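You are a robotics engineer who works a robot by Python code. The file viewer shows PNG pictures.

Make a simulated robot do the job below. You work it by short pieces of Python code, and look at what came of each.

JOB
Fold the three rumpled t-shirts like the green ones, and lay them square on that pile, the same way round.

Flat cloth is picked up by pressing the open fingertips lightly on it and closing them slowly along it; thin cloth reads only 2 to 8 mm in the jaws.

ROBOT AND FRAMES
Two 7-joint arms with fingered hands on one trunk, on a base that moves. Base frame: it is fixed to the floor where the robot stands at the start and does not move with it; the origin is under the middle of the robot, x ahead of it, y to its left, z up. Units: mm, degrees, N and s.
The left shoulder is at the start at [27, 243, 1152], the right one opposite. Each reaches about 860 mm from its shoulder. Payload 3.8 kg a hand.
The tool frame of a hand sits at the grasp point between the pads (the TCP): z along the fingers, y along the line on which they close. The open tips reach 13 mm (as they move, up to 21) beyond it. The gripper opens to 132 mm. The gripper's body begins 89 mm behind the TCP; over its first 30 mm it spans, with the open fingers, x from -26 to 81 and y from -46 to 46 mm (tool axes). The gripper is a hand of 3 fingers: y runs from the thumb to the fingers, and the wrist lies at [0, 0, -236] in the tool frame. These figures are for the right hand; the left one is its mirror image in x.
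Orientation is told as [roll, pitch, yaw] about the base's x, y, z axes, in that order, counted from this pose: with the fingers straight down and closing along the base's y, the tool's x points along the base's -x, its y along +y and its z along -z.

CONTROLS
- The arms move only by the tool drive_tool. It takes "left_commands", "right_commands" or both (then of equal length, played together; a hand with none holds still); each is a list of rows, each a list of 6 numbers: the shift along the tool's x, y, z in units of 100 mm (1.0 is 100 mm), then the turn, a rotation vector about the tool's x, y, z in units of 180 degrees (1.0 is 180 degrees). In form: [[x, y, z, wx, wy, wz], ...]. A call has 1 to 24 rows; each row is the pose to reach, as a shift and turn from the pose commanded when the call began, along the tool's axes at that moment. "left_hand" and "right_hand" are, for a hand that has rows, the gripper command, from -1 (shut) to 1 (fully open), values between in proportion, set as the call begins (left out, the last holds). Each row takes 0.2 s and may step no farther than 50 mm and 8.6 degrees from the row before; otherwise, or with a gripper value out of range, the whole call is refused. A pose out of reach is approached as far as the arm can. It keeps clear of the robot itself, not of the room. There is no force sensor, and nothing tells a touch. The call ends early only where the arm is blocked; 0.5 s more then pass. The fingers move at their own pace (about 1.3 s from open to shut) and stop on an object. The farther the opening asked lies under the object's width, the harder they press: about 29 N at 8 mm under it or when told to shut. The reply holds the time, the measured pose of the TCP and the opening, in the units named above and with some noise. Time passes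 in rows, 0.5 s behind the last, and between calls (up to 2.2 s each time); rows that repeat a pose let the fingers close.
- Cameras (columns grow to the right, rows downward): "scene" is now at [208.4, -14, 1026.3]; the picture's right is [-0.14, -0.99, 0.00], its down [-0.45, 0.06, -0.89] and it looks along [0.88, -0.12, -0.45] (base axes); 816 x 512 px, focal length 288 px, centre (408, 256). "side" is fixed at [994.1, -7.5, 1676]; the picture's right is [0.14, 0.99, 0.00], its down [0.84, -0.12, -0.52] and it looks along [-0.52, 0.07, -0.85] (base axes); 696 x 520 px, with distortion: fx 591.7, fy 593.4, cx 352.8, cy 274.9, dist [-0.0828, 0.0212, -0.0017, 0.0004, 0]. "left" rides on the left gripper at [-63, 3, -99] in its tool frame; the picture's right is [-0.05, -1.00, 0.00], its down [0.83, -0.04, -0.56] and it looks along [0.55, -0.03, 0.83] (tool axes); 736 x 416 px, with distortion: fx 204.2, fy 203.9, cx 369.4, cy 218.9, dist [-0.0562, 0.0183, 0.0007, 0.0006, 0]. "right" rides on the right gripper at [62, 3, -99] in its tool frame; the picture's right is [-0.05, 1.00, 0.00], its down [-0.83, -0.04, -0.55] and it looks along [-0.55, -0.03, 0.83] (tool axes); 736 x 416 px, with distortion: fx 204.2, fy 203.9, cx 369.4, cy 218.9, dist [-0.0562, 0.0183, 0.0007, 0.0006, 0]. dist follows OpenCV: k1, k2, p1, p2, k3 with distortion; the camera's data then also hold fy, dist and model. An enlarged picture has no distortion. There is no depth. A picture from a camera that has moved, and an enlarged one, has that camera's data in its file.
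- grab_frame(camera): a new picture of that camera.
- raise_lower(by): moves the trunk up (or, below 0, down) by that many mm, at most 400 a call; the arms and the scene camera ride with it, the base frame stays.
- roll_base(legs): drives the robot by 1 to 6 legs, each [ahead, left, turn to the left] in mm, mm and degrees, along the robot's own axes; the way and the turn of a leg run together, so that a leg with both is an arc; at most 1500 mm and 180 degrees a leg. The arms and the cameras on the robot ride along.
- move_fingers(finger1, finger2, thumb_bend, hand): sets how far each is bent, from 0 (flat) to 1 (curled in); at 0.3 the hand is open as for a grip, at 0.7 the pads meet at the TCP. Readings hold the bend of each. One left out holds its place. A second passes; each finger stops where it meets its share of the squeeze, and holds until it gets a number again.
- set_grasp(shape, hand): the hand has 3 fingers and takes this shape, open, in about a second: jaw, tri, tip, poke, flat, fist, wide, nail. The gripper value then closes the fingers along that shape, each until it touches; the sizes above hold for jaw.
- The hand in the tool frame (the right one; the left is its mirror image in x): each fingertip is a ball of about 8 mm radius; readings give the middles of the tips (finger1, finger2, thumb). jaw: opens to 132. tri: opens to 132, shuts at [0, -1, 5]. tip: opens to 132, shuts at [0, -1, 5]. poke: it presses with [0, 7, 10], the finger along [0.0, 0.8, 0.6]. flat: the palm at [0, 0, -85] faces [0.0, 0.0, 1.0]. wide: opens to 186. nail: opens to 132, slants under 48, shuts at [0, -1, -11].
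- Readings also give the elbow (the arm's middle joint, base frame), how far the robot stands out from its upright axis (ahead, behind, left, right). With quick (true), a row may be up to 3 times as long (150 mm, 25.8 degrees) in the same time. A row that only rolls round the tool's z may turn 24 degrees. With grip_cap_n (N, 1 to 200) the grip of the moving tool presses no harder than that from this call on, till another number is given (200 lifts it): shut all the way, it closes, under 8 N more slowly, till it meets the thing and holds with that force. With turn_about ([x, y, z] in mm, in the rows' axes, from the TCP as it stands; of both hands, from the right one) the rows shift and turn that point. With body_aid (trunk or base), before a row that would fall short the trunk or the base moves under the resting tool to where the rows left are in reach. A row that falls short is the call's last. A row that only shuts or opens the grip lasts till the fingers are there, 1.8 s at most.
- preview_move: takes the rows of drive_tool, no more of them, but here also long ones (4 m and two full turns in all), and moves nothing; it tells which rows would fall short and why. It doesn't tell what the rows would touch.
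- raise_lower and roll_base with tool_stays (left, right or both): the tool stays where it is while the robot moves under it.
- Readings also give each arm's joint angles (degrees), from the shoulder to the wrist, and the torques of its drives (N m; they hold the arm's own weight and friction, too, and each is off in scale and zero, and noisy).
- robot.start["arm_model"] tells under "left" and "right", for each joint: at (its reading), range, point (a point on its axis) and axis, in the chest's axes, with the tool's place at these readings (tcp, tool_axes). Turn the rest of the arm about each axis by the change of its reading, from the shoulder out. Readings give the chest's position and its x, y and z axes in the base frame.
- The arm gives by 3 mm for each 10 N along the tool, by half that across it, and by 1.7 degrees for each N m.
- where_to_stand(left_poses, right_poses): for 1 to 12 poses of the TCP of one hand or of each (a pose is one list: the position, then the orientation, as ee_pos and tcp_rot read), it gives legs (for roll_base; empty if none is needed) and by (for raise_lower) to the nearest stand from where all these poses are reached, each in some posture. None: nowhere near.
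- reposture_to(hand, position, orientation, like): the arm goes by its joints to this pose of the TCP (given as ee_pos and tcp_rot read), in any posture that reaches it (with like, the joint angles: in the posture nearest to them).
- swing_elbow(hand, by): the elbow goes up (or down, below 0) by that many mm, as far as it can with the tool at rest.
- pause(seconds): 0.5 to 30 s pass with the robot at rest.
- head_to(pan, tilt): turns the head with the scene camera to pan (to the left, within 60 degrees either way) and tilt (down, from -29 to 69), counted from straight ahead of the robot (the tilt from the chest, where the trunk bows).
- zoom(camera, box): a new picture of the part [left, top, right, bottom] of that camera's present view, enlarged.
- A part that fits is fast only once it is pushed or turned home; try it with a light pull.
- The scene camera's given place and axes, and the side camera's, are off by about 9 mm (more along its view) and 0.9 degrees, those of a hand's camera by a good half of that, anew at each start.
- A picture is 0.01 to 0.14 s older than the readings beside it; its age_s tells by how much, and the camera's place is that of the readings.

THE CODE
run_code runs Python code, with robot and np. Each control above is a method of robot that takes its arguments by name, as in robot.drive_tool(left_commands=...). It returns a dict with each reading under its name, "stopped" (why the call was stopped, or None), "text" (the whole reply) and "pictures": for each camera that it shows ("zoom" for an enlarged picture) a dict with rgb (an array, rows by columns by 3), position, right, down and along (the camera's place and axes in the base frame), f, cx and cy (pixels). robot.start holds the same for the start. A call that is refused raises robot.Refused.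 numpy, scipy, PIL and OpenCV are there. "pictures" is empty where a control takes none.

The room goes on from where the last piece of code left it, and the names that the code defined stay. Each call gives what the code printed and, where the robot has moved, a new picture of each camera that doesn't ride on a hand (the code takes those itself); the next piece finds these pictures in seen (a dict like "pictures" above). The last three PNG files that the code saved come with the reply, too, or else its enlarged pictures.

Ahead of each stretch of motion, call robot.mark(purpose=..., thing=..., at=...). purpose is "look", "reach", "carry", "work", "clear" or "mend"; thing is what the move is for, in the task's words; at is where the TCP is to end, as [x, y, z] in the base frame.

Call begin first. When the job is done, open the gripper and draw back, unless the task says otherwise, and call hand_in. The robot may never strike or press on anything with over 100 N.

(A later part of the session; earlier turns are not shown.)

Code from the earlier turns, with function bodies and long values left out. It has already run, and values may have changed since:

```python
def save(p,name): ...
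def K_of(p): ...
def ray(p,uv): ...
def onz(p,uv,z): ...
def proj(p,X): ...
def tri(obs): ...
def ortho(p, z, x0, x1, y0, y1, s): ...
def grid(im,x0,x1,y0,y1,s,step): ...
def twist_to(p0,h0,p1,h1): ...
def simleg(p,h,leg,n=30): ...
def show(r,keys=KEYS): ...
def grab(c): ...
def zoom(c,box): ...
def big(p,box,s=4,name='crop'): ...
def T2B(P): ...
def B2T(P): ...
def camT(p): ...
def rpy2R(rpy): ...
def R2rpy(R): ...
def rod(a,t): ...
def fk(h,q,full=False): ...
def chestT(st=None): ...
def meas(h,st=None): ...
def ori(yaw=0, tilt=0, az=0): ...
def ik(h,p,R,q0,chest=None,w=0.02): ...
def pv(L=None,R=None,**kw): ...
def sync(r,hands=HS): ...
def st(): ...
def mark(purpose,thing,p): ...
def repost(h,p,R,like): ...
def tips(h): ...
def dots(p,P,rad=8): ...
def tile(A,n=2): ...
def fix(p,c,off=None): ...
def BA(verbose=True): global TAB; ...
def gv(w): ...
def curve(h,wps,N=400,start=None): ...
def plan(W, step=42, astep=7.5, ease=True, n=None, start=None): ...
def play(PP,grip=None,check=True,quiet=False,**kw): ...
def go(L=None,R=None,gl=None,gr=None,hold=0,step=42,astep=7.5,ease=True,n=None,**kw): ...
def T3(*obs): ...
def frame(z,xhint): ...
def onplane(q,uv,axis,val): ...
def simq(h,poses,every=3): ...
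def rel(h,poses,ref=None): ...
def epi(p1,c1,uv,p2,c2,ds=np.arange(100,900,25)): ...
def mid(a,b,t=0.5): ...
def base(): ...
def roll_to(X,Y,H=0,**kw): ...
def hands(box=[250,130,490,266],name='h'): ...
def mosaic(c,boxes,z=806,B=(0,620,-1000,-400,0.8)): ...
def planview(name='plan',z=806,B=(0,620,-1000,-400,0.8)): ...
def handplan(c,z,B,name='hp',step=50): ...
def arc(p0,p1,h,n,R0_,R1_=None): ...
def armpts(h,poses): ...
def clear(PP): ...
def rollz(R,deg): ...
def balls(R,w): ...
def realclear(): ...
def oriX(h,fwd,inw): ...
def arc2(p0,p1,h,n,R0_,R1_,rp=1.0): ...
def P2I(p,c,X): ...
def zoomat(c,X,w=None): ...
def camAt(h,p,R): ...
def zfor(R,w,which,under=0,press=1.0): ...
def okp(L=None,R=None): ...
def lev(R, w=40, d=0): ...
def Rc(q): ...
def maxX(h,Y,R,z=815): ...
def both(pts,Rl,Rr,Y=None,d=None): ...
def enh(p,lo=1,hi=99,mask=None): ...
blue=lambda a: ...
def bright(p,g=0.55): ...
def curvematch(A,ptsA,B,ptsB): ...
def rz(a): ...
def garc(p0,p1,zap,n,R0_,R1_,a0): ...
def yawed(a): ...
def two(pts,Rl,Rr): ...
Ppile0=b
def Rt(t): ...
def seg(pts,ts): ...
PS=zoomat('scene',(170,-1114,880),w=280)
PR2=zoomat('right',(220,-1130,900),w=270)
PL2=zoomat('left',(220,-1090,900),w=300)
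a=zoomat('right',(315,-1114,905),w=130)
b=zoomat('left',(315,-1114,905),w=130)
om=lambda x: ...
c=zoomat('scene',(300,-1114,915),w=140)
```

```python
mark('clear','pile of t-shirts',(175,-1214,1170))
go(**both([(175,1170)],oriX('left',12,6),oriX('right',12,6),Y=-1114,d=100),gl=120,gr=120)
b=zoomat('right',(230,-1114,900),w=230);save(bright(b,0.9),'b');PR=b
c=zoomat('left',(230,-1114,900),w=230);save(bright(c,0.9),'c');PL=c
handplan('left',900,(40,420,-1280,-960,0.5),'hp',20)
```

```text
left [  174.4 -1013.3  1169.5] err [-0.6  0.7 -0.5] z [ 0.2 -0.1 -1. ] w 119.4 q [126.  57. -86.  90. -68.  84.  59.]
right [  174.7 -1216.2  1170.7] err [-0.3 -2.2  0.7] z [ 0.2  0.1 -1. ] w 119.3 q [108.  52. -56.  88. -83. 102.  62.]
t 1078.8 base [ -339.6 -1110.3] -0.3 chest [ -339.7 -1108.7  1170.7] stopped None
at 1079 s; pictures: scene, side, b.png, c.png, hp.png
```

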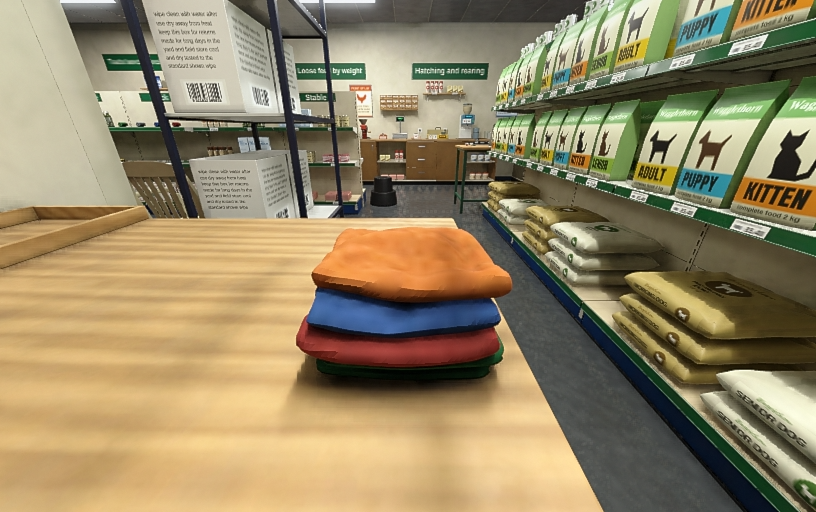

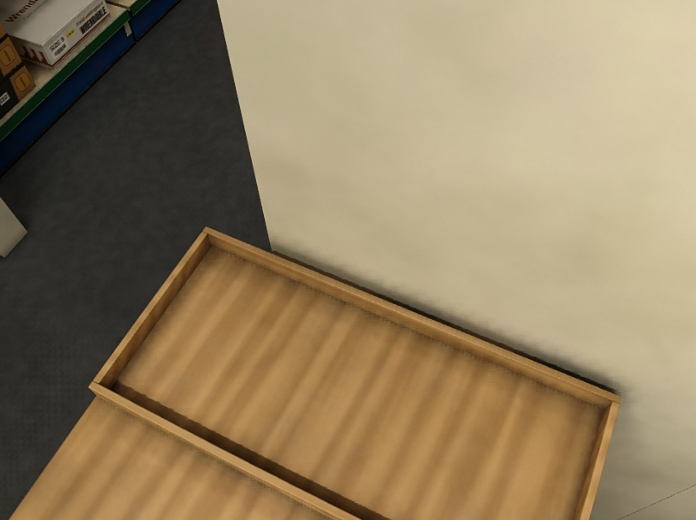

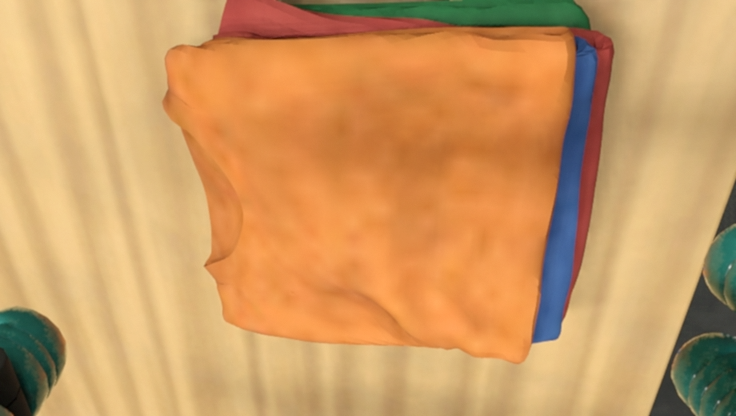

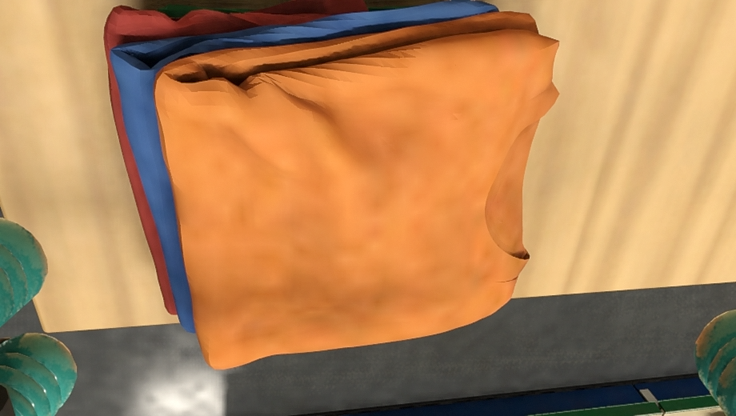

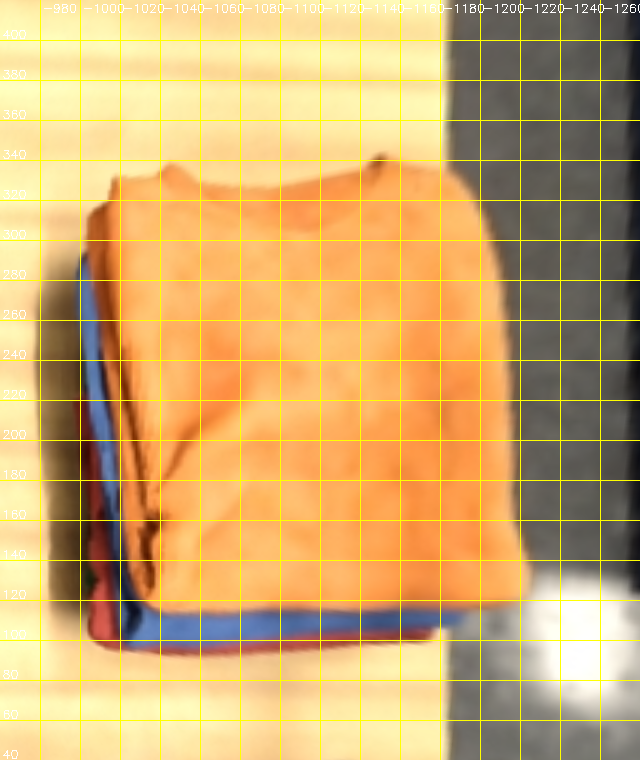

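Request:
hand_in()

```text
Handed in.
```

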